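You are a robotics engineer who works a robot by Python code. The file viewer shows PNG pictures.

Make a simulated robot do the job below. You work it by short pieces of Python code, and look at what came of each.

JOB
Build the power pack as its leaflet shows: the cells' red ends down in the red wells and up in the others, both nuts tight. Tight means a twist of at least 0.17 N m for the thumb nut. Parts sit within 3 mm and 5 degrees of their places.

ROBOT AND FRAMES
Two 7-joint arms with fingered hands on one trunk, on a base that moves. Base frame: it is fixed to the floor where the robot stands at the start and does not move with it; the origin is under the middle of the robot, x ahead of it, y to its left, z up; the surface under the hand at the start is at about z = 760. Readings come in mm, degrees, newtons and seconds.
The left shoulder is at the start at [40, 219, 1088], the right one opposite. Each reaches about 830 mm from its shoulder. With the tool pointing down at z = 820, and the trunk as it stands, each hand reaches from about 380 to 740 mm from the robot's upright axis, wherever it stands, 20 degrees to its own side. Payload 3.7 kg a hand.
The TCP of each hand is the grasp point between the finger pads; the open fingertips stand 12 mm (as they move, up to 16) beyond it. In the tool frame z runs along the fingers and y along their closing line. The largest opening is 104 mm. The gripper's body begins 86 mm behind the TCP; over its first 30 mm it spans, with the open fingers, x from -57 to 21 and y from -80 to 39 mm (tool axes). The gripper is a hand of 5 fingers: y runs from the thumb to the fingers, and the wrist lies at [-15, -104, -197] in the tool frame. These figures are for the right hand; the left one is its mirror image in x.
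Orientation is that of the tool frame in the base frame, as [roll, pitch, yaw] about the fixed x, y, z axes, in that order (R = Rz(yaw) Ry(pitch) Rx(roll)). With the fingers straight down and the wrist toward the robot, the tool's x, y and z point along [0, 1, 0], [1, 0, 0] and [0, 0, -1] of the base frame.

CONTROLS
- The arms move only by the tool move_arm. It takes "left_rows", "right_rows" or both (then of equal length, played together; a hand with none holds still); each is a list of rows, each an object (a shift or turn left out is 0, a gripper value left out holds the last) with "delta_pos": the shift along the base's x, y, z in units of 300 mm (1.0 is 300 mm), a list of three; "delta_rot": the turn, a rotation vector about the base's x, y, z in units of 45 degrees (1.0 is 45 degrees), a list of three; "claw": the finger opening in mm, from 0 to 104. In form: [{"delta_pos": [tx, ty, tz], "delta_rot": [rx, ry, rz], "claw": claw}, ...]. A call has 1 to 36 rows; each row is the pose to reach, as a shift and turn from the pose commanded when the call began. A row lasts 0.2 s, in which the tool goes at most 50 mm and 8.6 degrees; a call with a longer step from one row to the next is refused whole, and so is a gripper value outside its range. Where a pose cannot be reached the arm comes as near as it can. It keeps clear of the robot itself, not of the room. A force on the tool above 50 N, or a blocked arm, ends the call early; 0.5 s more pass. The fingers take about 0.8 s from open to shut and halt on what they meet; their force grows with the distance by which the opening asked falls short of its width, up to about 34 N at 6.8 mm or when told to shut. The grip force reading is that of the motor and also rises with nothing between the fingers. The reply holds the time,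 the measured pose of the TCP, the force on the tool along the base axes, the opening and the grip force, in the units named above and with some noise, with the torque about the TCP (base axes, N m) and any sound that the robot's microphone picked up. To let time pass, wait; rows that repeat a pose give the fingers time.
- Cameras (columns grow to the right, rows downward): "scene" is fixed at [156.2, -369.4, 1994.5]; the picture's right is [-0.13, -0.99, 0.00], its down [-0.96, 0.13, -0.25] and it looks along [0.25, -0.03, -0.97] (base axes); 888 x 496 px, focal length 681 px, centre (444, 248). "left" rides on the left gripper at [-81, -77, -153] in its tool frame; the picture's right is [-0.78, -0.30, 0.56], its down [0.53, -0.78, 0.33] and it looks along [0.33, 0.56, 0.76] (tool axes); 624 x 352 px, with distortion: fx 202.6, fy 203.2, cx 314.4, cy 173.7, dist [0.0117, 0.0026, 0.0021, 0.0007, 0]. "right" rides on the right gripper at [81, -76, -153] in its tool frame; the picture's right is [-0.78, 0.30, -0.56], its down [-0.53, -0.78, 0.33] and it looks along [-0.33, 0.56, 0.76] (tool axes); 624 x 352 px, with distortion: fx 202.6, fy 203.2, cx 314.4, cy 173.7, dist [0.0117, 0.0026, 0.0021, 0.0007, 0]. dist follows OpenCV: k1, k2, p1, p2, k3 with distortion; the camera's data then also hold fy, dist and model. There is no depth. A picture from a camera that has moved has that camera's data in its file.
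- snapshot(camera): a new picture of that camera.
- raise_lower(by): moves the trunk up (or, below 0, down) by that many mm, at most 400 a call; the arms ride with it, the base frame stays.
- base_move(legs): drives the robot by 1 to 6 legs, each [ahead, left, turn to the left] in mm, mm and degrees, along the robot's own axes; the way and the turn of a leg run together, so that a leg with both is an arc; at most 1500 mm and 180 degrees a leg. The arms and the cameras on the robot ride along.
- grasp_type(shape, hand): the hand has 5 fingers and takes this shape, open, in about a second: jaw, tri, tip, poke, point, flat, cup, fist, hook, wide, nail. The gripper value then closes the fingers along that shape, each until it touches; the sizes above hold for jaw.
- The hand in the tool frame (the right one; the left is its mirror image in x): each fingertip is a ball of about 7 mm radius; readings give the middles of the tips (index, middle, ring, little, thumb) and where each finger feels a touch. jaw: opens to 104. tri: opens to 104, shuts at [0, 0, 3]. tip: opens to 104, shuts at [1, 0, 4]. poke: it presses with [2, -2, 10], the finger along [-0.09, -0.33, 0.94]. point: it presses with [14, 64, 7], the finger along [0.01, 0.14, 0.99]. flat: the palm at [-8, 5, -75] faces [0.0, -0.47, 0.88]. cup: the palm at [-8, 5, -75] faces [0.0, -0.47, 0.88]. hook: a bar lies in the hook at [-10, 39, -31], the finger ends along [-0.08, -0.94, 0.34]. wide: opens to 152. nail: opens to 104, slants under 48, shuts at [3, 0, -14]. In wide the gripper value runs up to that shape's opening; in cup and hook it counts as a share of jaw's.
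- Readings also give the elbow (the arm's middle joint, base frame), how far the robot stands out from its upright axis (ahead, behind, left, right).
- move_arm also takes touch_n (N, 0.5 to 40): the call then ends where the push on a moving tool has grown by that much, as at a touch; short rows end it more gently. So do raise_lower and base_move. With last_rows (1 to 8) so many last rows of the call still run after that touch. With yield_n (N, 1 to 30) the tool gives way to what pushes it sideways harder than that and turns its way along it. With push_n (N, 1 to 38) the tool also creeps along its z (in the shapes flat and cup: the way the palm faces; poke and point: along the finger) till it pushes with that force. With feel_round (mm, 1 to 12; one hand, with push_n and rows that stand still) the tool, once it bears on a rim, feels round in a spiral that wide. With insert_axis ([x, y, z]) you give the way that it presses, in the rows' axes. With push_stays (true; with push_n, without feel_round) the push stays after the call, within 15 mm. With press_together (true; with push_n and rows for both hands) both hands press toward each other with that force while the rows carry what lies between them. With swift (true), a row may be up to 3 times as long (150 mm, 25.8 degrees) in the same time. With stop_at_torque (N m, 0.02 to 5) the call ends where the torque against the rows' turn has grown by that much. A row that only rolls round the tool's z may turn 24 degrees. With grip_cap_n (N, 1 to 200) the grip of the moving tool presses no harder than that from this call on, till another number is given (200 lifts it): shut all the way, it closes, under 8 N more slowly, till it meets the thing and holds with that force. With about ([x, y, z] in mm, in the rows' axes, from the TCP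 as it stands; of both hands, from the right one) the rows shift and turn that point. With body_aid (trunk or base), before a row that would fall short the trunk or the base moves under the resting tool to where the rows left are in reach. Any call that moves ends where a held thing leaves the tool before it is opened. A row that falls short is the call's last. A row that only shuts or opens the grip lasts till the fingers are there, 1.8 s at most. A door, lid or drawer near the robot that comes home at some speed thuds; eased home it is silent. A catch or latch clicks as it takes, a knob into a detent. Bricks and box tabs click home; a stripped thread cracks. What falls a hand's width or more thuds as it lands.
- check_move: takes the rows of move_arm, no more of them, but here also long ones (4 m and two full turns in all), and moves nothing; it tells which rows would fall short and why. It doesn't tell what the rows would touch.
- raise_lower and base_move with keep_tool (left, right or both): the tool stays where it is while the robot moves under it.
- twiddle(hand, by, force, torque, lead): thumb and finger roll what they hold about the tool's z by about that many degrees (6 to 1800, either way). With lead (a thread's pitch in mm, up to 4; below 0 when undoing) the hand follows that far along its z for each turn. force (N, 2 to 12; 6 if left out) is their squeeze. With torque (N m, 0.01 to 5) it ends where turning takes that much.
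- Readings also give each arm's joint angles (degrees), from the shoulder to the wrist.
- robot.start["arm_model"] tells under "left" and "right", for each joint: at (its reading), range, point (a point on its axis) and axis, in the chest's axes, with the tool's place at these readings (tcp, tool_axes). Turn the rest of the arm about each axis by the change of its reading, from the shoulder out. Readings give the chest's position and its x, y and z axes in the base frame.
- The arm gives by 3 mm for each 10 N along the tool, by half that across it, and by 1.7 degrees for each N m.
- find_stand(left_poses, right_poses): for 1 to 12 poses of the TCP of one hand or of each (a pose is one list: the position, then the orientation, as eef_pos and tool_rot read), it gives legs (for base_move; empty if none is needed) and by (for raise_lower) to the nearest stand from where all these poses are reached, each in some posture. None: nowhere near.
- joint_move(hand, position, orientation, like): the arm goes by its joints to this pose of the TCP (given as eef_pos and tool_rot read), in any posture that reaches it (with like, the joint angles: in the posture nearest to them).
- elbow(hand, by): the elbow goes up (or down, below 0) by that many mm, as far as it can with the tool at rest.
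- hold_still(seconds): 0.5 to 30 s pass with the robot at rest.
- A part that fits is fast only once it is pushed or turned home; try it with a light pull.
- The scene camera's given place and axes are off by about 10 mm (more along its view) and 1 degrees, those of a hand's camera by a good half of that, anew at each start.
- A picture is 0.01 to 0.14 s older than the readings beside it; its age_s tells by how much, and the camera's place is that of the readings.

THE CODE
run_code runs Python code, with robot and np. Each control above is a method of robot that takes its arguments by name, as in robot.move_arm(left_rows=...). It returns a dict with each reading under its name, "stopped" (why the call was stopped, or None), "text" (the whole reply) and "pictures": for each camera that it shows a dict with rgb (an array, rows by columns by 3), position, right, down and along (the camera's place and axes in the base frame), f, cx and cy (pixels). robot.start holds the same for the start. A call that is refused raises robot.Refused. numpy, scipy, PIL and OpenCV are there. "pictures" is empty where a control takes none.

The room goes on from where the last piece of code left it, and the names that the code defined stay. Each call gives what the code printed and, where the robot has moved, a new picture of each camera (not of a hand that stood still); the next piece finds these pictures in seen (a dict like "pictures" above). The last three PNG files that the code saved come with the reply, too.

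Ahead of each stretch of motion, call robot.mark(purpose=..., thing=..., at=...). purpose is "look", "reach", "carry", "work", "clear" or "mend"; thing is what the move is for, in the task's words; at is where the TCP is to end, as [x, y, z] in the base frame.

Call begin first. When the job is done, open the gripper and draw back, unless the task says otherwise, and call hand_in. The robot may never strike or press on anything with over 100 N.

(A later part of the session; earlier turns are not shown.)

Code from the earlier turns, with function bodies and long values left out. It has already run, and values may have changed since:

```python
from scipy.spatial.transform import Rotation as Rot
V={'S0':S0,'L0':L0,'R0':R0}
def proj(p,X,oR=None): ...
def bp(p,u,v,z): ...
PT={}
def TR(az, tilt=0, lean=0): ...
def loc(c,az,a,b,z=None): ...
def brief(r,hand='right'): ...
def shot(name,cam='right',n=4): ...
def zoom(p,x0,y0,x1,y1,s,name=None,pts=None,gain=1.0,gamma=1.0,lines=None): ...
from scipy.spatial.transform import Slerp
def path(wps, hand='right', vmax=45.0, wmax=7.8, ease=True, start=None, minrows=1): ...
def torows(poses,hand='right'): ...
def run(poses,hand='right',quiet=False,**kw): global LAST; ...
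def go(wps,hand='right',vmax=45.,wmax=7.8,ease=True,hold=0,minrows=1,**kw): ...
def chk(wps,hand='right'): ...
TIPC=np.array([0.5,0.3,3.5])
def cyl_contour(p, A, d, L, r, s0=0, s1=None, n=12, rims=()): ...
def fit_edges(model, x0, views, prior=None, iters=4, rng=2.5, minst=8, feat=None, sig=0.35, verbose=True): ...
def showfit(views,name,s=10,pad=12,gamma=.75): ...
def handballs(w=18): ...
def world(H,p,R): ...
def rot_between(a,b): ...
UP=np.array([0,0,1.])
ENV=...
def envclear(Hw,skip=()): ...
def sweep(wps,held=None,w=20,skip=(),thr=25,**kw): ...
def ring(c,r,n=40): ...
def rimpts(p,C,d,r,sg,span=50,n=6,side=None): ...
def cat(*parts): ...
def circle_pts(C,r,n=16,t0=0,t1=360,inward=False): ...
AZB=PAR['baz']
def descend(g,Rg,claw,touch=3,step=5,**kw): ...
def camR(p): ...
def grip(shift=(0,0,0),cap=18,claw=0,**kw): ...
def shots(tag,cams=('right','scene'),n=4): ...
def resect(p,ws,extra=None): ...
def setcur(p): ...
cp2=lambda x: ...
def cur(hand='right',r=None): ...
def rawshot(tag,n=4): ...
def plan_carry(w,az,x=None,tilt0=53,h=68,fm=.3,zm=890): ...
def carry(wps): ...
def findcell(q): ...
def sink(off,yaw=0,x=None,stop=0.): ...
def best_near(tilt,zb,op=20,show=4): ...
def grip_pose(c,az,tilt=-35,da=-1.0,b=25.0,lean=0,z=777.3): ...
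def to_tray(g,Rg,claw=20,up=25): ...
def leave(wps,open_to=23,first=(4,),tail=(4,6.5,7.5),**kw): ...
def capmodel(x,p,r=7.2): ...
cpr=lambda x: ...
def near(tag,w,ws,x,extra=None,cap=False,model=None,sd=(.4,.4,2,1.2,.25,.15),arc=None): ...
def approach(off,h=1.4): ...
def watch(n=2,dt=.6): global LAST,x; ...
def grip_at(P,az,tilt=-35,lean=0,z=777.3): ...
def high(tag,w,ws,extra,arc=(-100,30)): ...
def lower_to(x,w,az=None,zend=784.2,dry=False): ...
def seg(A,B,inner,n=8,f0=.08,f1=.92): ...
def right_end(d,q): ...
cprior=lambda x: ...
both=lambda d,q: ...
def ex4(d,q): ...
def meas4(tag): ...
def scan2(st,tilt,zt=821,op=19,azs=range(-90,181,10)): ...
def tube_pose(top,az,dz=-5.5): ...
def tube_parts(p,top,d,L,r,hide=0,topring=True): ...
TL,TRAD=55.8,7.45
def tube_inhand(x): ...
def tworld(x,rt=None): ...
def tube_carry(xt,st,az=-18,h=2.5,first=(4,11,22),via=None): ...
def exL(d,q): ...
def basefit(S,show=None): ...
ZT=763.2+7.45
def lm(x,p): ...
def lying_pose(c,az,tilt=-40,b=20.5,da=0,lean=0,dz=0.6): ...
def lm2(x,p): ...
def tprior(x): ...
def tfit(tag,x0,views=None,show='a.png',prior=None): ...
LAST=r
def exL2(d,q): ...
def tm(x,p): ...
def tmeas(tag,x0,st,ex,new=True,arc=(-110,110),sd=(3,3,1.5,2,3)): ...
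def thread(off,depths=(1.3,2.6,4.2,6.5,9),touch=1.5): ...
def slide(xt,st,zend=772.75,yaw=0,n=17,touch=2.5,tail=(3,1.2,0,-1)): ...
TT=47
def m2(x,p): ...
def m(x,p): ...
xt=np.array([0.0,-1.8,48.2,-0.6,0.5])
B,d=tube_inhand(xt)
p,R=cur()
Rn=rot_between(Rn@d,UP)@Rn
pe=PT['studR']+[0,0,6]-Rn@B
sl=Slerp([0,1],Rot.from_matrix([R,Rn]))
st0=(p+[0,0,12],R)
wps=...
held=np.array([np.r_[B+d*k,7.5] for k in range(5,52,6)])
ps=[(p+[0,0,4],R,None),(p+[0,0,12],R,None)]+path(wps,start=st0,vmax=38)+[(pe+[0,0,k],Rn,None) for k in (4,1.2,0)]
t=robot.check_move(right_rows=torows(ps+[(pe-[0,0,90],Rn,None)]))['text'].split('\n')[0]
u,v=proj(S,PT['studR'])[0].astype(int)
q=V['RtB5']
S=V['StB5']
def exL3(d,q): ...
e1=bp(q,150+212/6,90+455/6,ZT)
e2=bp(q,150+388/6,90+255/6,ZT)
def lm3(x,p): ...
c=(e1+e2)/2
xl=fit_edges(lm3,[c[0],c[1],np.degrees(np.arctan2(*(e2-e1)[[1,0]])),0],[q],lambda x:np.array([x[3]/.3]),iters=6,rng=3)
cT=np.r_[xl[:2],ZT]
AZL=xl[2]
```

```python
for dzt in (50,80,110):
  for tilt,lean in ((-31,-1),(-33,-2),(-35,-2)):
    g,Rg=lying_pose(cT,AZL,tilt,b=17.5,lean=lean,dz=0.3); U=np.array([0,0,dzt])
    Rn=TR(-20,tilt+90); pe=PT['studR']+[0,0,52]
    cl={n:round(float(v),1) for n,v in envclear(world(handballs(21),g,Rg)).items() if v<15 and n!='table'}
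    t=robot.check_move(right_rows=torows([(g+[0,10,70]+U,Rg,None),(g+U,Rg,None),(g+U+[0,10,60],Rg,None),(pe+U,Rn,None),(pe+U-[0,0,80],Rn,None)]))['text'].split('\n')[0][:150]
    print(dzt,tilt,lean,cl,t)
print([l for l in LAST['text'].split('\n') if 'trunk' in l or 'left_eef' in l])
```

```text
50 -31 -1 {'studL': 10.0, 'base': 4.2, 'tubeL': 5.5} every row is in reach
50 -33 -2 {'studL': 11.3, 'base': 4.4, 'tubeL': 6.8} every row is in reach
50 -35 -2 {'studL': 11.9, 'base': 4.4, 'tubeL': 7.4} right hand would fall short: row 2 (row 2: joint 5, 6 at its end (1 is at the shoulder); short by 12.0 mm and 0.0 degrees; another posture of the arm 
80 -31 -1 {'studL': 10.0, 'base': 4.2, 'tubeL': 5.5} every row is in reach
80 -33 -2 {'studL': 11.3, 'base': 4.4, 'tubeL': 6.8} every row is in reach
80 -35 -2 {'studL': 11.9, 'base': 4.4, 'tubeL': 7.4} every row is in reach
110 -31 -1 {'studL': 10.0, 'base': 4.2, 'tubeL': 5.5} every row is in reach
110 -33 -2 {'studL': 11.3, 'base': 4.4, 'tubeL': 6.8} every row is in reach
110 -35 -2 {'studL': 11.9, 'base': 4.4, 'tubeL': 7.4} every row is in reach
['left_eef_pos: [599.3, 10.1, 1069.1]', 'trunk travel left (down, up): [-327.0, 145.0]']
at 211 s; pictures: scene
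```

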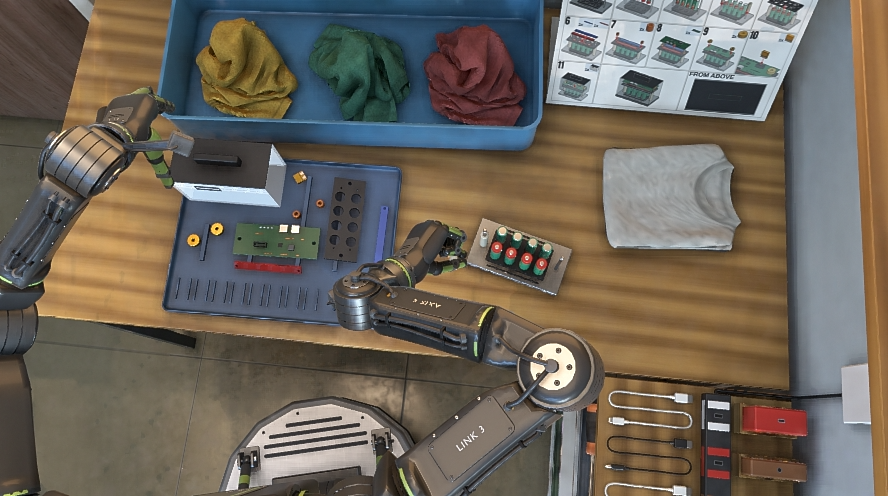

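```python
print([l for l in LAST['text'].split('\n') if 'stands out' in l])
g,Rg=lying_pose(cT,AZL,-34,b=17.5,lean=-1.5,dz=0.3); p,R=cur(); sl=Slerp([0,1],Rot.from_matrix([R,Rg]))
wps=[(np.r_[(p+g)[:2]/2+[0,14],915],sl(.5).as_matrix(),21),(g+[0,6,118],Rg,21)]
sweep(wps,w=21); t=chk(wps); assert t.startswith('every')
robot.mark(purpose='mend',thing='second white tube, fallen on the table',at=[float(v) for v in g])
r=go(wps)
r=robot.raise_lower(by=-80); LAST=r; brief(r); print([l for l in LAST['text'].split('\n') if 'stands out' in l or 'left_eef' in l])
q=rawshot('g1'); print(cur()[0]-g)
xl=fit_edges(lm2,xl,[q],lambda x:np.array([x[3]/.5]),iters=6,rng=3); showfit([q],'a.png',pad=30)
print({n:round(float(v),1) for n,v in envclear(world(handballs(21),*cur())).items() if v<25})
```

```text
['stands out: [676.0, 385.0, 309.0, 560.0]']
clear {} rows 16
every row is in reach
t 215.7 stopped: None | pos [467.4, -389.8, 892.4] rot [-178.5, -34.0, 166.6] F [-0.1, -0.6, 0.0] T [-0.02, 0.0, -0.03] w 20.9 gf 0.1
  q [91.1, 42.6, -108.8, 29.0, 144.0, -111.8, -75.5] tips [-0.5, 16.9, 4.1] [0.1, -17.7, 3.6] chest [3.2, -1.9, 1089.5]
  >> right joints allow a turn about the tool's z of: [190.0, 0.0]
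t 217.2 stopped: None | pos [466.9, -389.7, 812.9] rot [-178.6, -34.1, 166.8] F [-0.9, -0.2, -0.1] T [0.0, 0.01, 0.0] w 20.9 gf 0.0
  q [91.5, 42.4, -110.8, 28.8, 145.5, -111.7, -76.0] tips [-0.5, 16.9, 4.1] [0.1, -17.7, 3.6] chest [1.9, -3.2, 1009.5]
['left_eef_pos: [598.5, 8.2, 991.9]', 'stands out: [675.0, 419.0, 308.0, 569.0]']
[-3.29  5.61 38.84]
fit [ 452.62 -391.66  -10.33   -0.25] +- [0.17 0.21 0.54 0.47] n [30] rms 0.37
{'studL': 12.4, 'tubeL': 11.7}
at 217 s; pictures: scene, right, left, a.png
```

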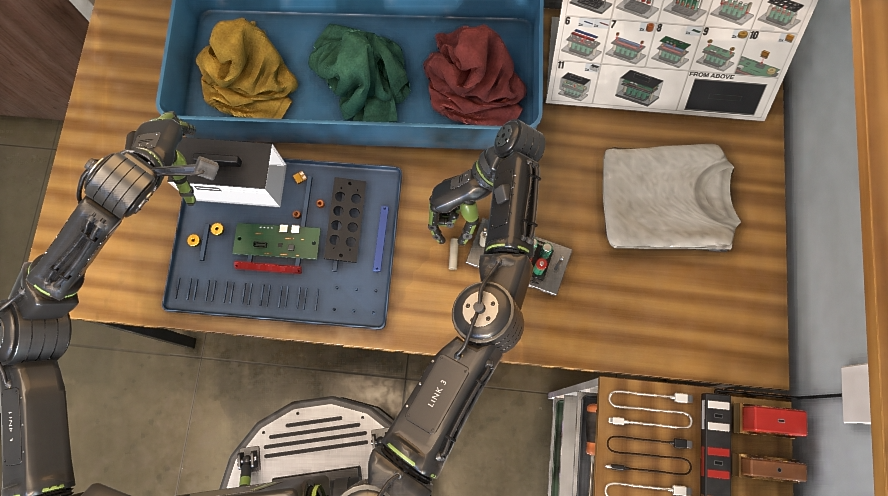

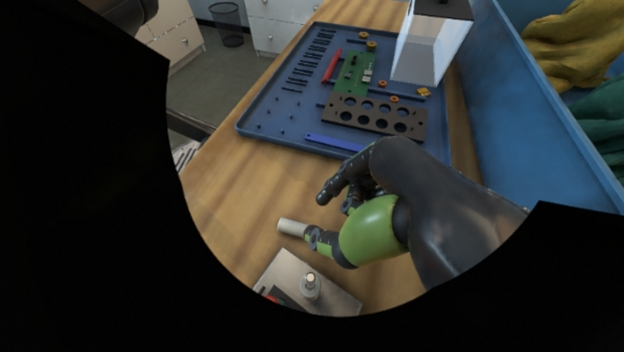

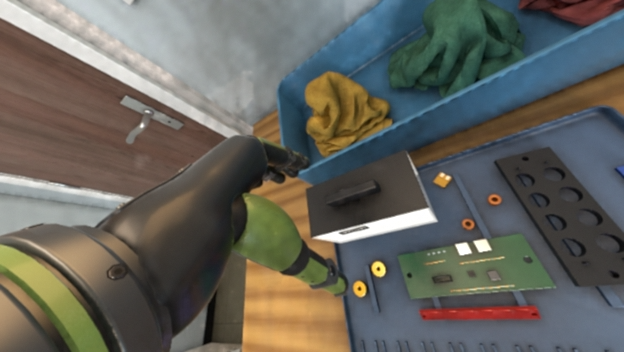

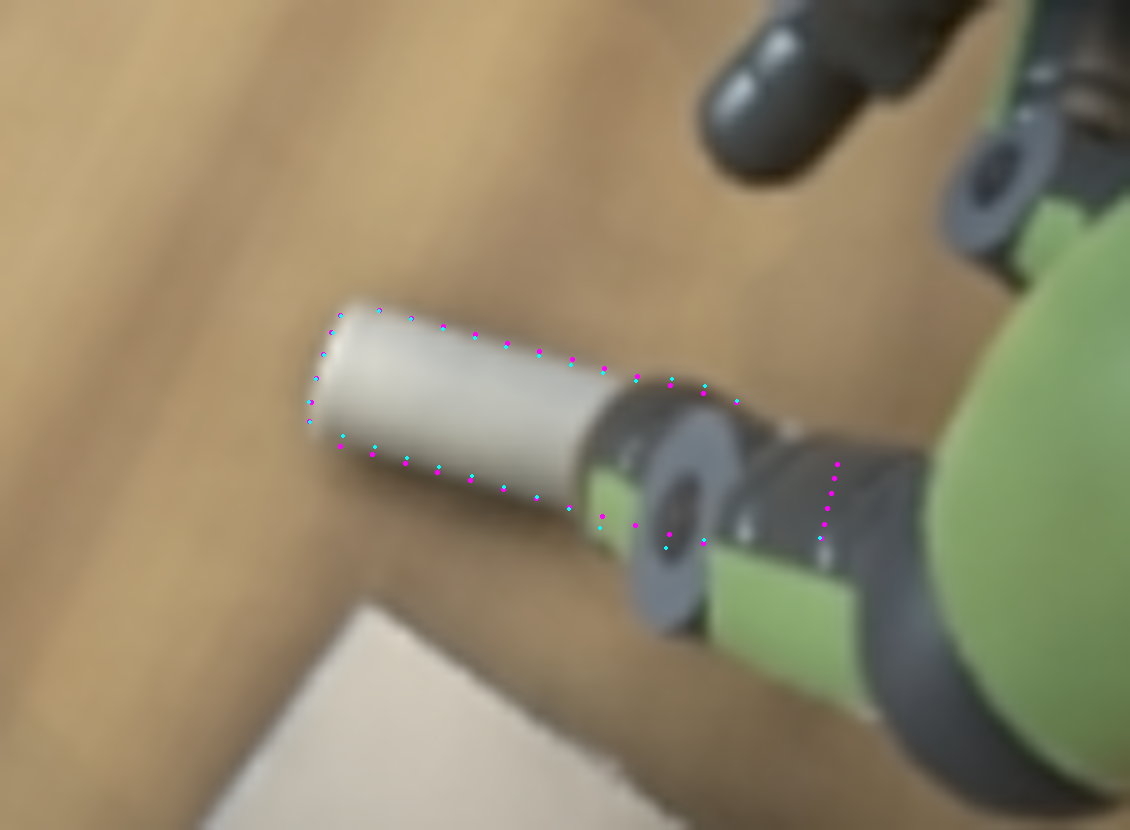

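```python
S=shots('g1',('scene',))[0]; VL=shot('Lg1','left',6)
xs=fit_edges(lm2,xl,[S],lambda x:np.array([x[3]/.2]),iters=4,rng=2); showfit([S],'a.png')
cT=np.r_[(xs[:2]*.5+np.array([451.15,-390.37])*.25+xl[:2]*.25),ZT]; AZL=(xs[2]-12.29)/2; print(cT,AZL)
g,Rg=lying_pose(cT,AZL,-34,b=17.5,lean=-0.5,dz=0.0); print(chk([(g,Rg,21)])[:0])
r=descend(g,Rg,21,touch=1.5,step=4.5)
q=rawshot('g2'); xl=fit_edges(lm2,np.r_[cT[:2],AZL,0],[q],lambda x:np.array([x[3]/.5]),iters=5,rng=2.5); showfit([q],'b.png',pad=25)
print('shift',lying_pose(np.r_[xl[:2],ZT],xl[2],-34,lean=-.5,b=17.5,dz=0)[0]-cur()[0])
```

```text
fit [ 451.64 -390.85  -11.4    -0.  ] +- [0.21 0.16 0.6  0.2 ] n [36] rms 0.25
[ 451.76 -390.93  770.65] -11.844615617462557
every row is in reach

t 219.3 stopped: None | pos [472.5, -394.9, 774.5] rot [-179.2, -33.9, 167.5] F [0.2, -0.1, 0.1] T [-0.02, 0.0, 0.0] w 20.9 gf 0.0
  q [86.6, 34.2, -132.0, 13.2, 164.7, -114.4, -87.1] tips [-0.5, 16.9, 4.1] [0.1, -17.7, 3.6] chest [2.2, -3.1, 1009.2]
  >> right joints allow a turn about the tool's z of: [190.0, 0.0]
fit [ 451.76 -390.93  -11.84    0.  ] +- [0.  0.  0.  0.5] n [0] rms 0.0
shift [-0.69 -0.64 -0.51]
at 219 s; pictures: scene, right, a.png, b.png
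```

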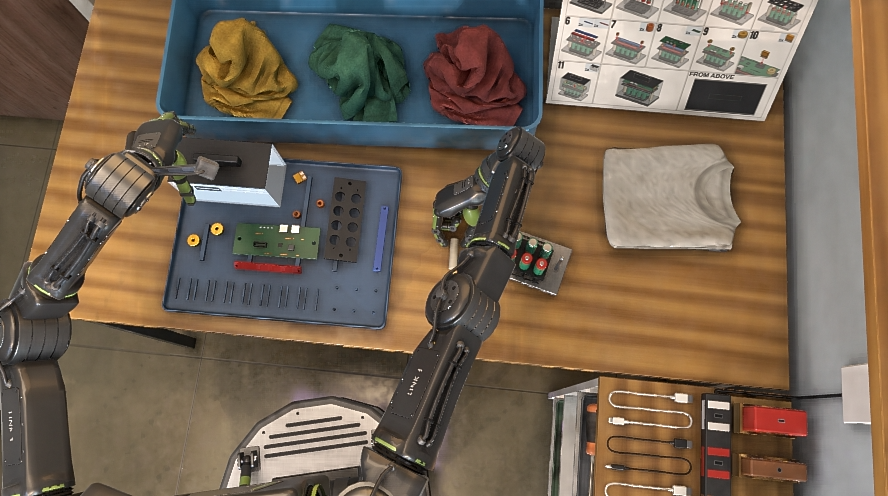

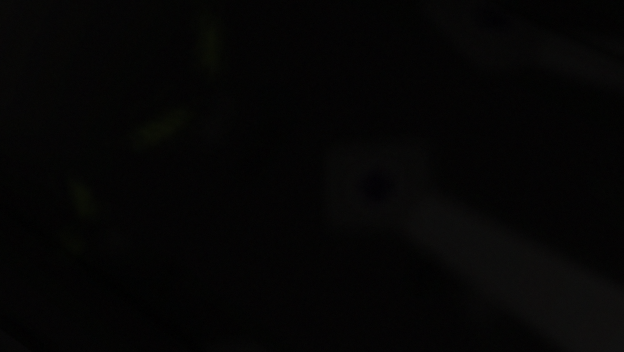

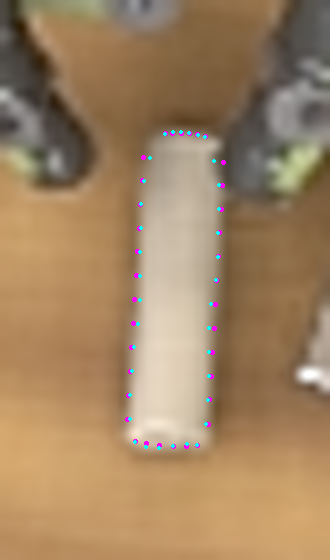

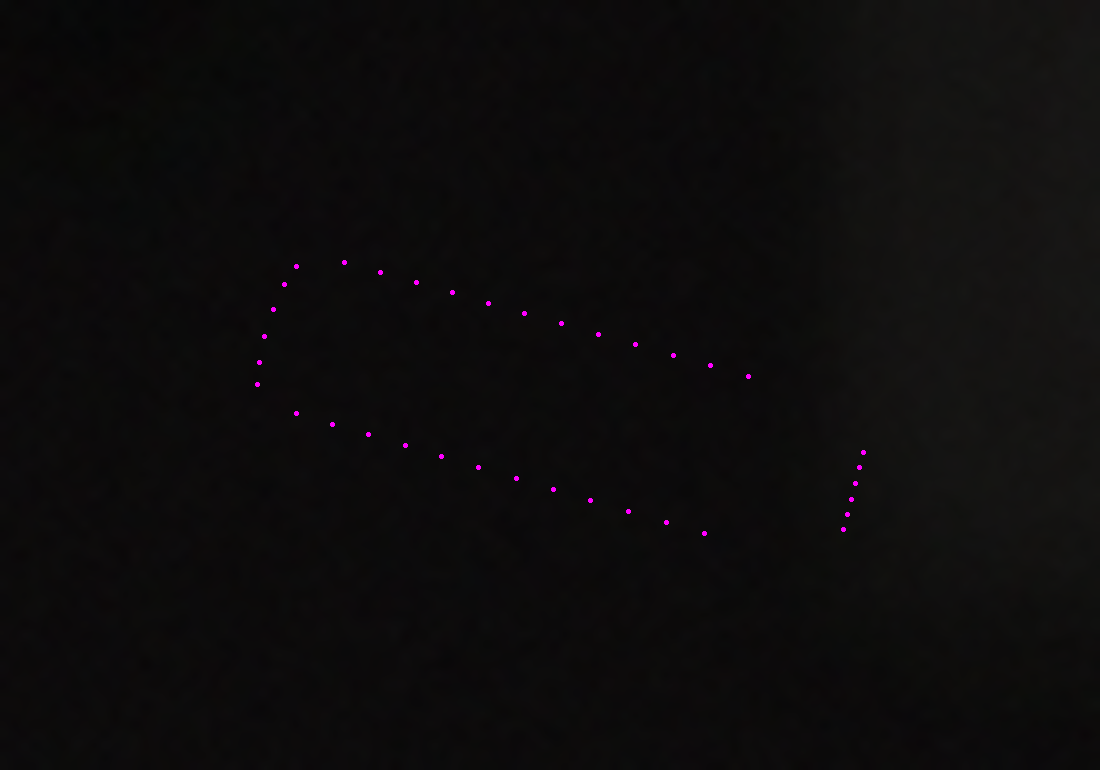

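```python
r=grip((-0.7,-0.6,-0.9),cap=3)
r=robot.hold_still(seconds=1.0); LAST=r; brief(r)
S=shots('g3',('scene',))[0]; zoom(S,425,200,485,280,12,'a.png',gamma=.8)
```

```text
t 220.0 stopped: None | pos [468.4, -396.7, 773.0] rot [-179.2, -33.9, 167.6] F [-0.2, -0.3, 0.6] T [0.01, 0.04, 0.02] w 9.1 gf 2.9
  q [86.1, 34.0, -131.9, 12.2, 164.6, -114.9, -87.4] tips [1.4, 12.7, 5.2] [-0.2, -13.2, 2.9] chest [2.1, -3.2, 1009.2]
  >> right_touch: [[1.2, 7.1, 6.1], -, -, -, [-0.1, -7.0, 3.7]]
  >> right joints allow a turn about the tool's z of: [190.0, 0.0]
t 221.0 stopped: None | pos [469.5, -394.8, 774.6] rot [-179.2, -33.9, 167.5] F [0.7, -0.2, 1.0] T [-0.01, -0.02, -0.01] w 6.7 gf 2.6
  q [86.1, 33.9, -131.8, 12.1, 164.6, -114.8, -87.4] tips [1.1, 12.0, 5.6] [-0.2, -13.2, 2.9] chest [2.1, -3.0, 1009.2]
  >> left_mean force: [-0.2, 0.16, -0.08]
  >> right_mean force: [-0.06, -0.25, 1.11]
  >> right_touch: [[0.9, 7.2, 4.4], -, -, -, [-0.3, -7.0, 3.4]]
at 221 s; pictures: scene, right, a.png
```

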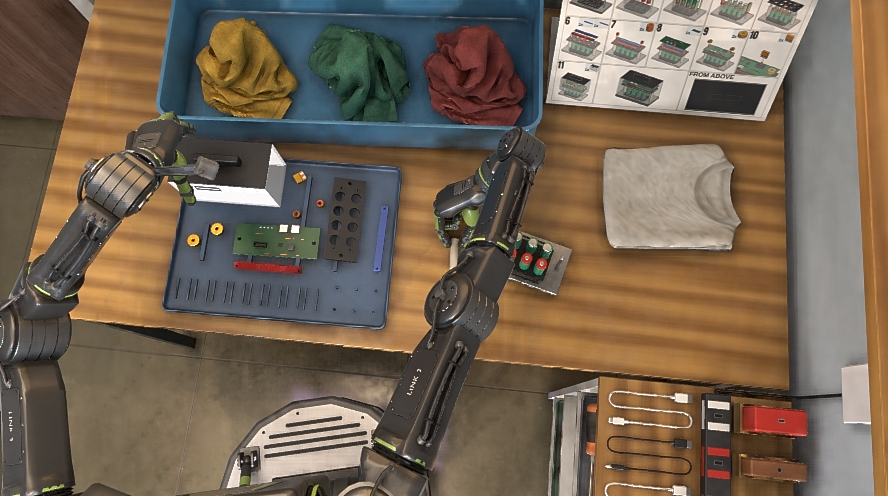

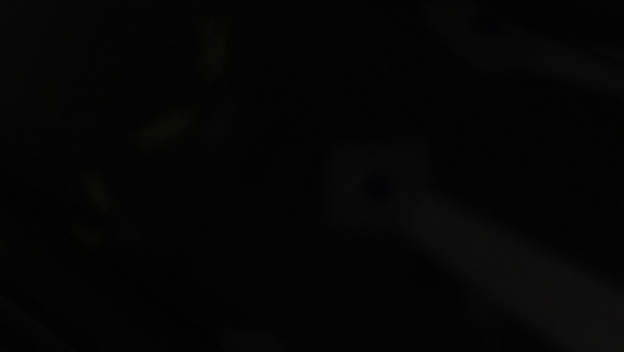

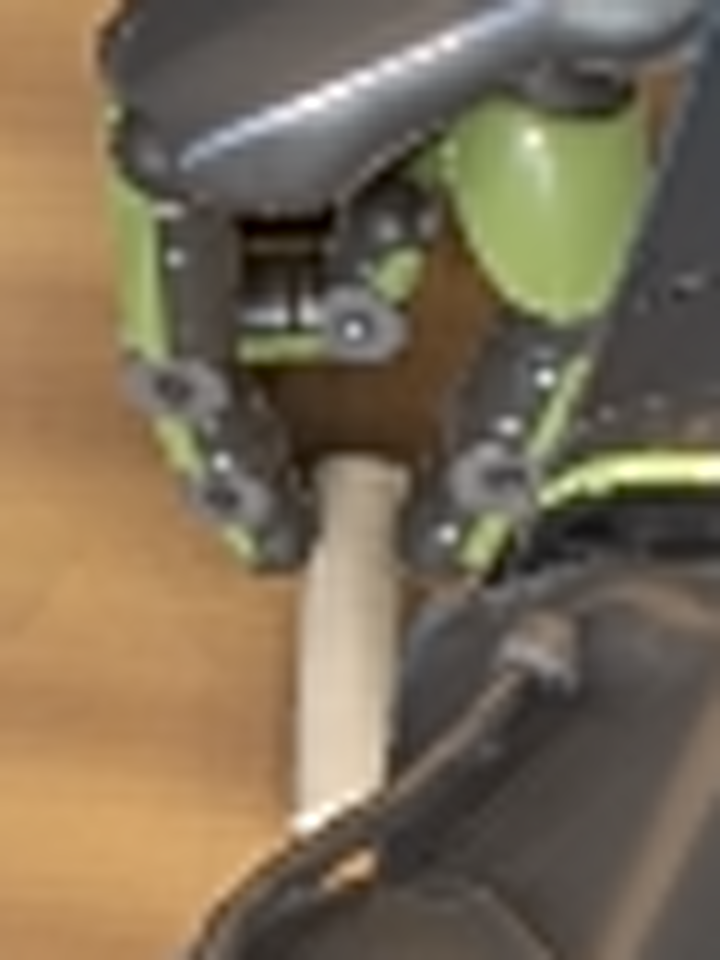

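```python
TT=56; RT0=TR(0,TT); LV=RT0.T@np.array([[0,1,0],[1,0,0],[0,0,1.]]).T
xt=np.array([-1.2,-0.5,45.5,0,0]); B,d=tube_inhand(xt); p,R=cur()
Rn=TR(-8,TT); sl=Slerp([0,1],Rot.from_matrix([R,Rn])); Bend=np.array([375.,-420,773]); B0=p+R@B; ps=[(p+[0,1,3],R,None),(p+[-1,3,8],R,None)]; n=17
for k in range(1,n+1):
    f=(k-.35)/(n-.35) if k<n else 1; Ri=sl(f).as_matrix(); di=Ri@d
    Bi=B0+(Bend-B0)*f; Bi[1]+=22*np.sin(np.pi*f)+3*(1-f); Bi[2]=763.2+8+TRAD*np.sqrt(max(0,1-di[2]**2))+4*np.sin(np.pi*f); ps.append((Bi-Ri@B,Ri,None))
held=np.array([np.r_[B+d*k,7.5] for k in range(8,52,6)]); H=np.vstack([handballs(19),held]); best={}
for k,(a,b,c) in enumerate(ps):
    for nm,v in envclear(world(H,a,b)).items():
        if v<best.get(nm,(20,))[0]: best[nm]=(round(float(v),1),k)
print(best,[round(float(np.linalg.norm(ps[i+1][0]-ps[i][0])),1) for i in range(len(ps)-1)])
t=robot.check_move(right_rows=torows(ps))['text'].split('\n')[0]; print(t)
```

```text
{'studL': (3.1, 4), 'table': (1.8, 0), 'base': (6.3, 0), 'tubeL': (2.0, 3)} [5.5, 4.3, 6.2, 6.4, 6.6, 6.8, 6.9, 6.9, 6.9, 6.9, 6.9, 6.8, 6.8, 6.7, 6.7, 6.6, 6.5, 6.3]
every row is in reach
at 221 s; pictures: scene
```

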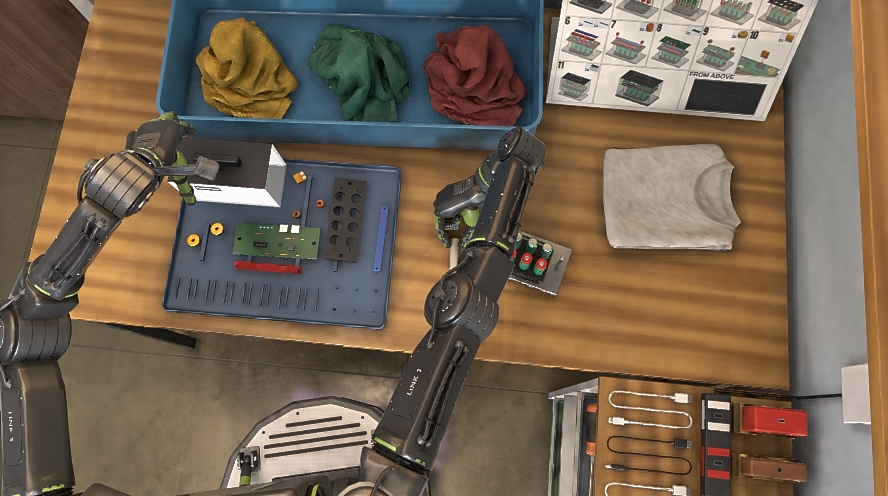

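```python
ps=[(p+[0,2,3],R,None),(p+[-2,8,7],R,None)]
for k in range(1,n+1):
    f=(k-.35)/(n-.35) if k<n else 1; Ri=sl(f).as_matrix(); di=Ri@d
    Bi=B0+(Bend-B0)*f; Bi[1]+=20*np.sin(np.pi*f)+14*(1-f); Bi[2]=763.2+8+TRAD*np.sqrt(max(0,1-di[2]**2))+4*np.sin(np.pi*f); ps.append((Bi-Ri@B,Ri,None))
best={}
for k,(a,b,c) in enumerate(ps):
    for nm,v in envclear(world(H,a,b)).items():
        if v<best.get(nm,(20,))[0]: best[nm]=(round(float(v),1),k)
print(best); t=robot.check_move(right_rows=torows(ps))['text'].split('\n')[0]; assert t.startswith('every')
robot.mark(purpose='mend',thing='second white tube, turned upright',at=[float(v) for v in ps[-1][0]])
r=run(ps)
def tprior(x):
    n=x[0]+x[2]*np.tan(np.radians(x[3])); yy=x[1]+x[2]*np.tan(np.radians(x[4]))
    return np.array([(n+1.2)/1.5,yy/1.5,(x[2]-45.5)/3,x[3]/3,x[4]/4])
xt,q=tfit('g4',xt); S=shots('g4',('scene',))[0]; S['arc']=(-110,110); xt2=fit_edges(tm,xt,[q,S],tprior,iters=5,rng=2,minst=3); showfit([q,S],'b.png',s=14); print(tworld(xt2))
```

```text
{'studL': (11.1, 4), 'table': (1.8, 0), 'base': (7.1, 0), 'tubeL': (7.9, 0)}
t 225.8 stopped: None | pos [376.3, -415.6, 818.3] rot [-179.8, 55.7, 82.2] F [0.4, 0.9, -0.9] T [-0.01, -0.01, 0.02] w 7.3 gf 3.0
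  q [110.5, 64.4, -130.0, 136.9, 30.6, -109.9, 59.6] tips [1.0, 10.6, 4.8] [1.4, -12.6, 2.8] chest [2.2, -1.6, 1009.9]
  >> right_touch: [[-0.1, 6.5, 5.0], -, -, -, [-1.2, -8.0, 4.7]]
  >> right joints allow a turn about the tool's z of: [10.0, -180.0]
fit [-3.66 -3.23 43.78  2.84  2.27] +- [0.65 0.3  0.27 1.32 0.71] n [34] rms 0.3
fit [-3.12 -3.25 43.61  2.65  1.56] +- [0.59 0.28 0.14 0.66 0.42] n [34, 20] rms 0.39
(array([ 372.4 , -420.87,  771.68]), array([0.04, 0.04, 1.  ]))
at 226 s; pictures: scene, right, a.png, b.png
```

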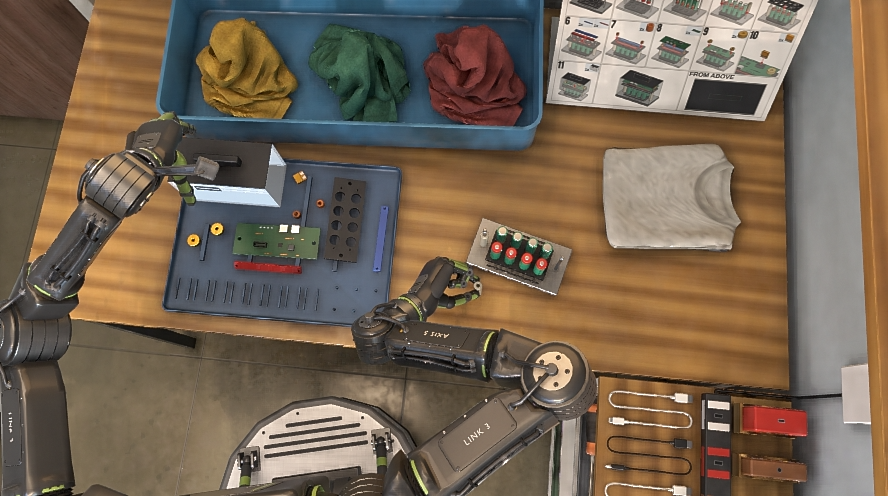

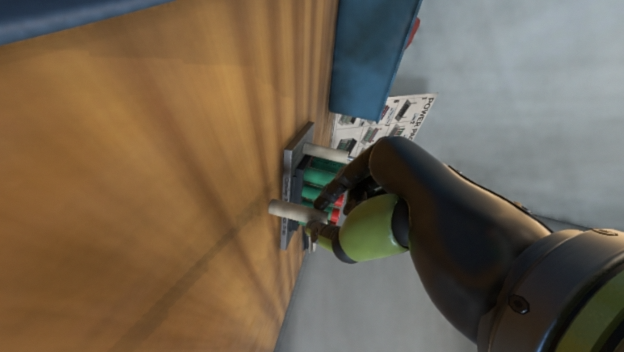

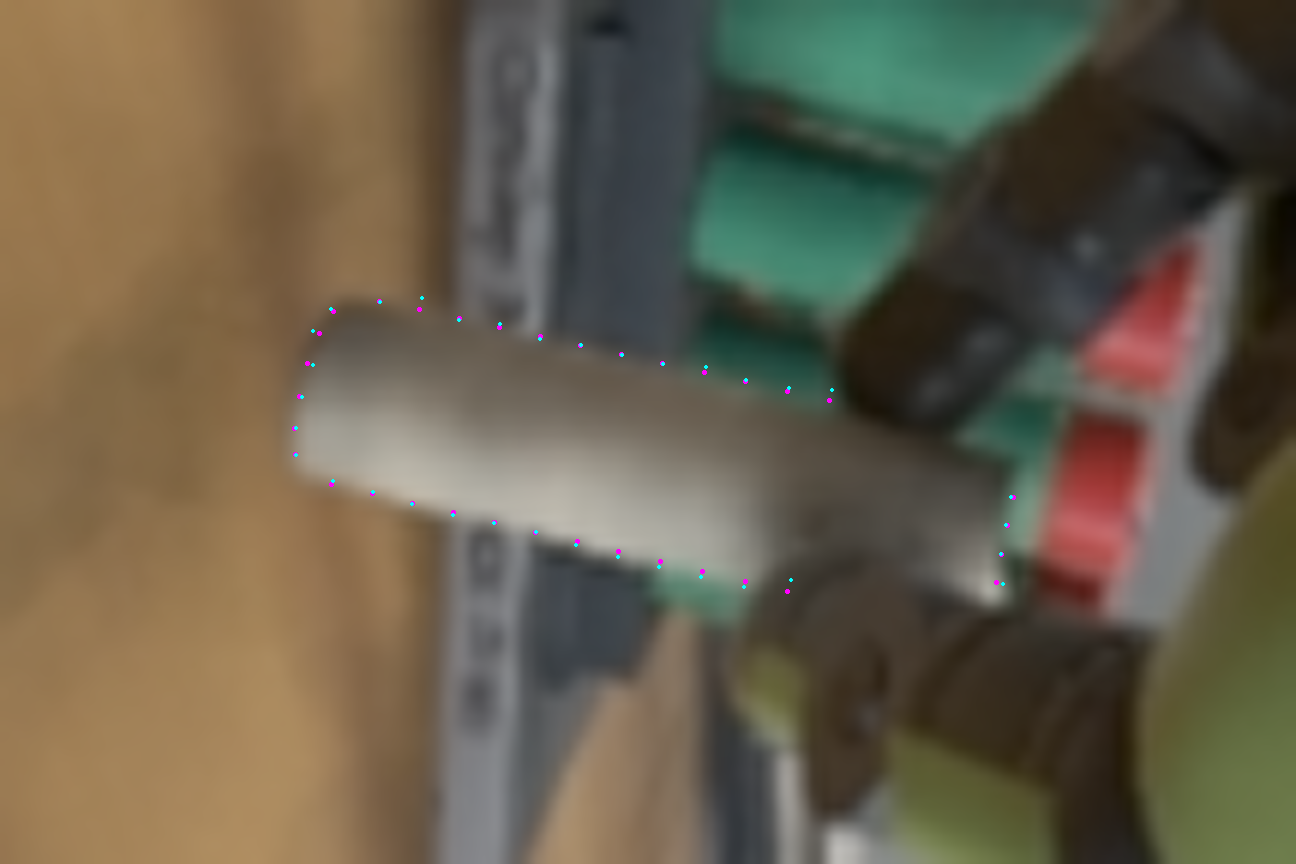

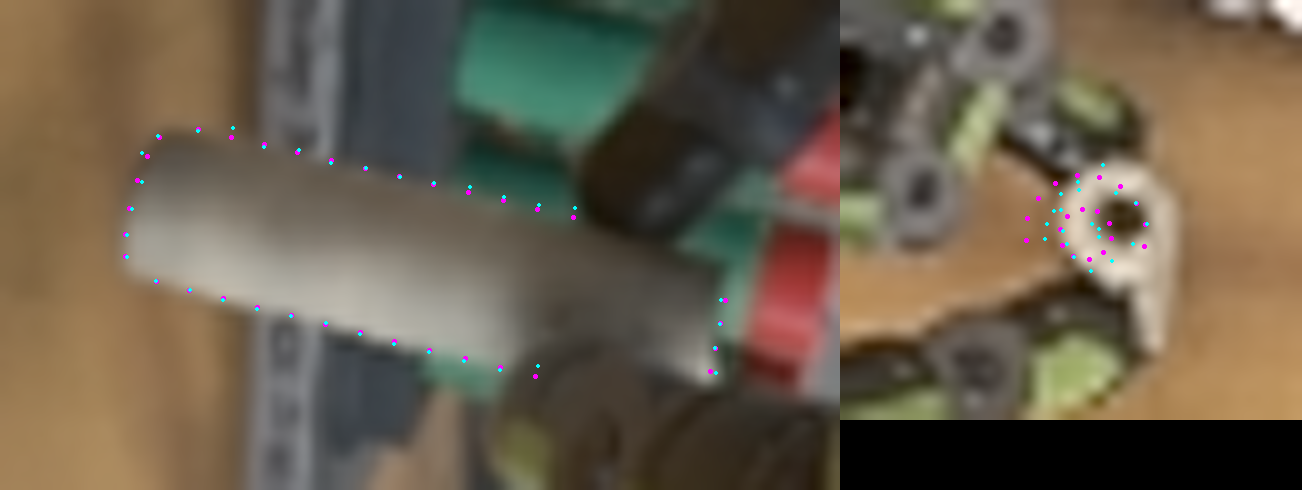

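```python
q=rawshot('g5'); S=shots('g5',('scene',))[0]; S['arc']=(-110,110)
xt=fit_edges(tm,[-6,-2,43.3,0.5,2],[q,S],lambda x:(x-[-6,-2,43.3,0.5,2])/np.array([4,3,2,3,3]),iters=6,rng=2,minst=3); showfit([q,S],'b.png',s=14); print(tworld(xt),cur()[0])
```

```text
fit [-4.04 -2.98 44.27 -0.65  3.21] +- [0.68 0.3  0.14 0.73 0.4 ] n [34, 20] rms 0.26
(array([ 372.54, -421.81,  771.01]), array([ 0.06, -0.02,  1.  ])) [ 376.24 -415.84  817.68]
at 226 s; pictures: b.png
```

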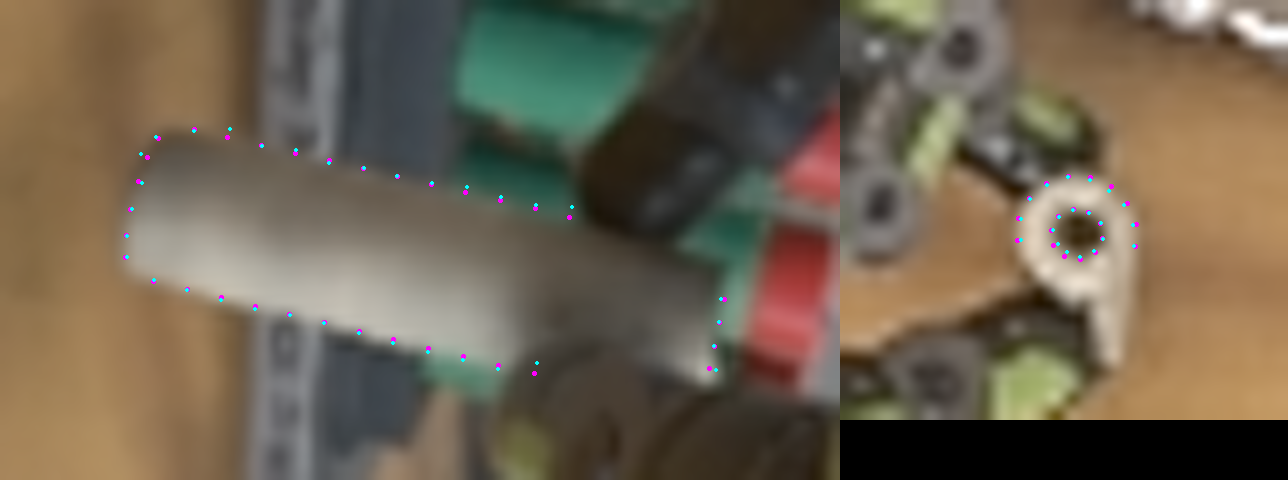

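```python
B,d=tube_inhand(xt); p,R=cur(); Rn=rot_between(R@d,UP)@R; Bw=p+R@B; sl=Slerp([0,1],Rot.from_matrix([R,Rn])); ps=[]
for f,z in ((.5,768.2),(1,765.5),(1,764),(1,763),(1,762),(1,761)):
    Ri=sl(f).as_matrix(); ps.append((np.r_[Bw[:2],z]-Ri@B,Ri,None))
robot.mark(purpose='mend',thing='second white tube, stood on the table for a safer grip',at=[float(v) for v in ps[3][0]])
r=run(ps,touch_n=1.5)
q=rawshot('g6'); S=shots('g6',('scene',))[0]; S['arc']=(-110,110); m0=xt.copy()
xt=fit_edges(tm,xt,[q,S],lambda x:(x-m0)/np.array([3,3,2,3,3]),iters=6,rng=2,minst=3); showfit([q,S],'b.png',s=14); print(tworld(xt),cur()[0])
```

```text
t 227.5 stopped: None | pos [374.1, -416.4, 808.1] rot [173.9, 56.3, 77.0] F [0.5, 0.3, 0.7] T [0.01, -0.01, -0.01] w 6.4 gf 3.0
  q [107.5, 63.6, -131.6, 137.6, 25.4, -111.8, 63.9] tips [1.2, 9.6, 4.0] [0.1, -12.0, 4.1] chest [2.1, -1.5, 1009.9]
  >> right_touch: [[-0.5, 4.4, 5.8], -, -, -, [-0.7, -6.1, 5.1]]
  >> right joints allow a turn about the tool's z of: [10.0, -190.0]
fit [-4.28 -4.18 43.97 -2.33  4.5 ] +- [0.76 0.33 0.14 0.81 0.43] n [34, 20] rms 0.25
(array([ 372.27, -423.21,  761.83]), array([ 0.02, -0.03,  1.  ])) [ 374.43 -416.09  808.25]
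at 228 s; pictures: scene, right, b.png
```

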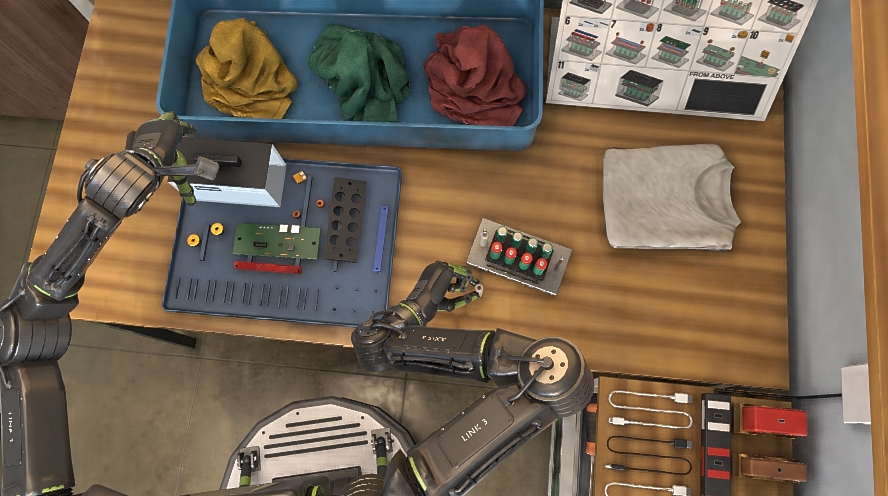

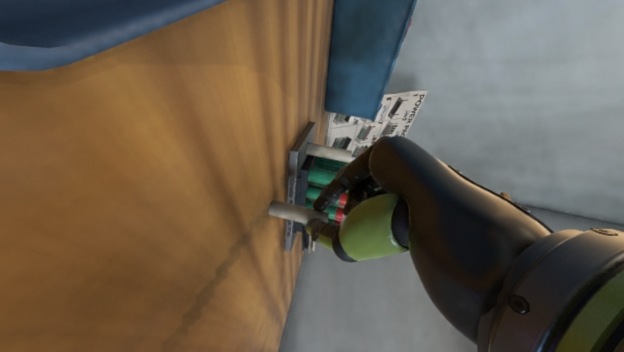

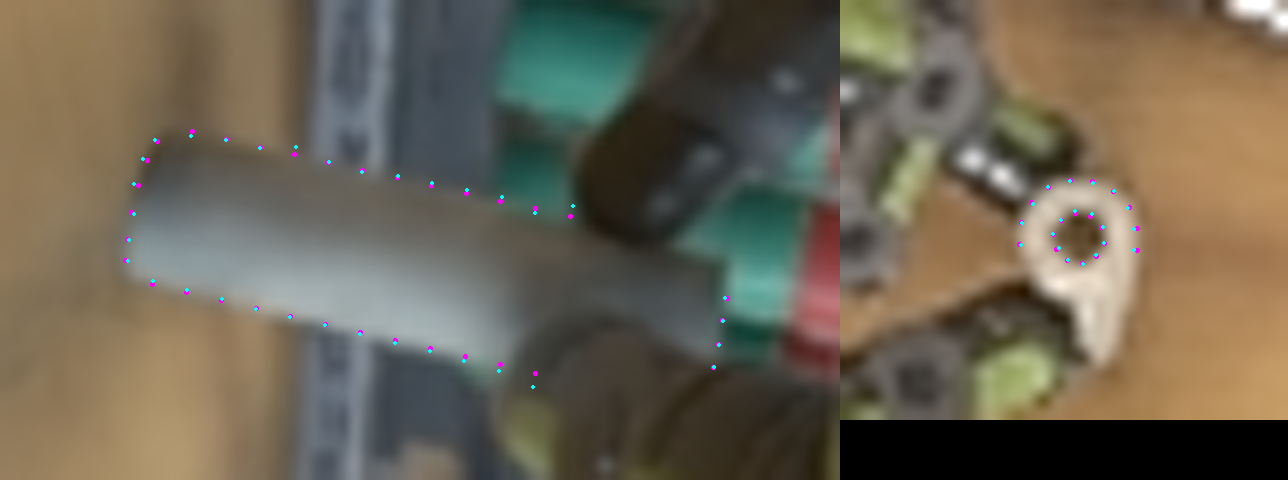

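```python
p,R=cur(); x0v=np.array([-R[1,1],R[0,1],0]); x0v/=np.linalg.norm(x0v)
topB=np.array([372.8,-423.8,763.2+TL]); ENV['tubeB']=('c',topB,7.5,819)
TT=10; Rg=TR(-28,TT); sl=Slerp([0,1],Rot.from_matrix([R,Rg])); pe=topB+[0,0,38]-Rg@TIPC
wps=[(p+x0v*8+[0,0,14],R,30),(p+x0v*8+[0,0,36],sl(.4).as_matrix(),30),(pe,Rg,30)]
sweep(wps,w=30); t=chk(wps+[(pe-[0,0,50],Rg,30)]); assert t.startswith('every')
robot.mark(purpose='mend',thing='second white tube, three-finger grip from above',at=[float(v) for v in pe-[0,0,50]])
r=run([(p,R,28)]+path(wps))
r=robot.grasp_type(shape='tri',hand='right'); LAST=r; brief(r); print(r['right_fingertips'])
q=rawshot('g7'); zoom(q,220,130,400,300,6,'a.png',gamma=.8,lines=[ring(topB,7.45),ring(topB-[0,0,TL],7.45)])
```

```text
clear {'tray': (20.6, 0.04), 'tubeB': (8.7, 0.04)} rows 8
every row is in reach
t 230.5 stopped: None | pos [371.3, -422.6, 860.7] rot [179.8, 10.0, 61.9] F [-0.2, -0.2, 0.3] T [-0.01, 0.0, -0.02] w 27.4 gf 0.0
  q [119.5, 89.7, -108.1, 131.9, 59.6, -92.7, 63.5] tips [-0.3, 23.1, 5.4] [0.0, -23.0, 3.4] chest [2.0, -2.3, 1009.8]
  >> right joints allow a turn about the tool's z of: [110.0, -230.0]
t 231.4 stopped: None | pos [372.4, -424.3, 861.6] rot [179.9, 10.2, 62.1] F [-0.5, -0.5, -0.1] T [-0.04, -0.02, -0.02] w 93.8 gf 0.1
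  q [119.4, 89.8, -108.1, 131.9, 59.5, -92.7, 63.3] tips [7.1, 57.6, 2.7] [0.7, -59.2, 2.2] chest [2.1, -2.1, 1009.8]
[[7.1, 57.6, 2.7], [-10.0, 51.4, 5.5], [-24.9, -6.8, -56.6], [-35.8, -9.2, -62.3], [0.7, -59.2, 2.2]]
at 232 s; pictures: scene, right, a.png
```

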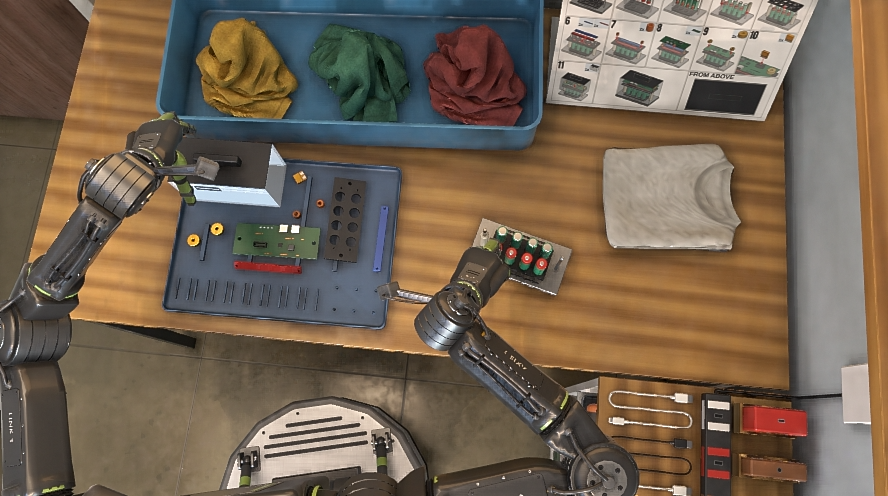

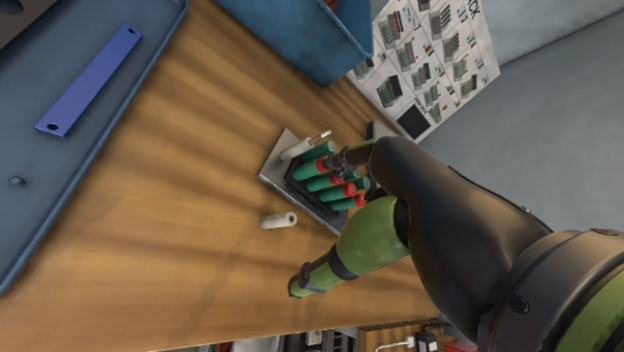

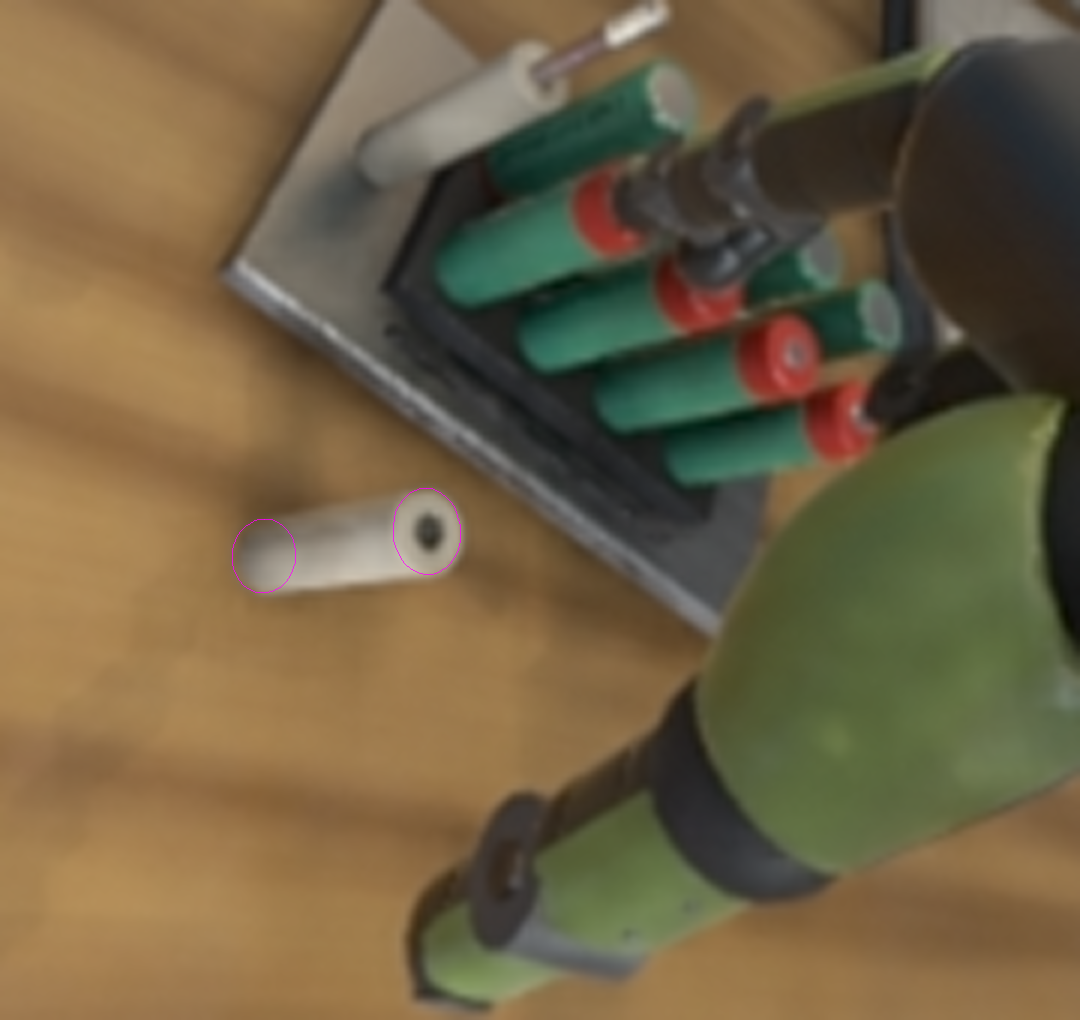

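```python
def vt(x,p,hide=0): 
    top=np.array(x[:3]); return cat(circle_pts(top,TRAD,14),circle_pts(top,3.4,8),cyl_contour(p,top-[0,0,TL],UP,TL,TRAD,2,TL-14-hide,8),rimpts(p,top-[0,0,TL],UP,TRAD,-1,side=1))
y=fit_edges(vt,topB,[q],lambda x:(x-topB)/[2,2,.7],iters=5,rng=2.5,minst=4)
TRC=np.array([-1.3,0,3.5]); g=np.r_[y[:2],763.2+TL-12]-Rg@TRC; p,R=cur()
r=run([(p,Rg,40)]+[(np.r_[g[:2],g[2]+h],Rg,30) for h in (38,28,23.5,22)]); print(r['right_fingertips'])
q=rawshot('g8'); y=fit_edges(vt,y,[q],lambda x:(x-topB)/[2,2,.7],iters=5,rng=2.5,minst=4); showfit([q],'a.png',s=12,pad=28); p,R=cur(); print('top in tool',(y-p)@R)
```

```text
fit [ 372.73 -424.32  818.67] +- [0.1  0.43 0.58] n [44] rms 0.26
t 233.1 stopped: None | pos [371.7, -421.9, 832.1] rot [180.0, 10.3, 61.6] F [0.2, -0.1, -1.2] T [0.01, -0.02, -0.01] w 33.3 gf 3.4
  q [115.3, 90.0, -110.6, 132.6, 55.1, -89.2, 66.8] tips [7.9, 22.3, 4.1] [-0.5, -24.4, 2.0] chest [2.1, -2.1, 1009.8]
  >> right joints allow a turn about the tool's z of: [100.0, -230.0]
[[7.9, 22.3, 4.1], [-9.6, 23.4, 4.0], [-24.9, -6.8, -56.6], [-36.1, -7.3, -61.9], [-0.5, -24.4, 2.0]]
fit [ 370.73 -423.43  818.63] +- [0.09 0.48 0.54] n [44] rms 0.29
top in tool [-0.22  0.2  13.04]
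at 233 s; pictures: scene, right, a.png
```

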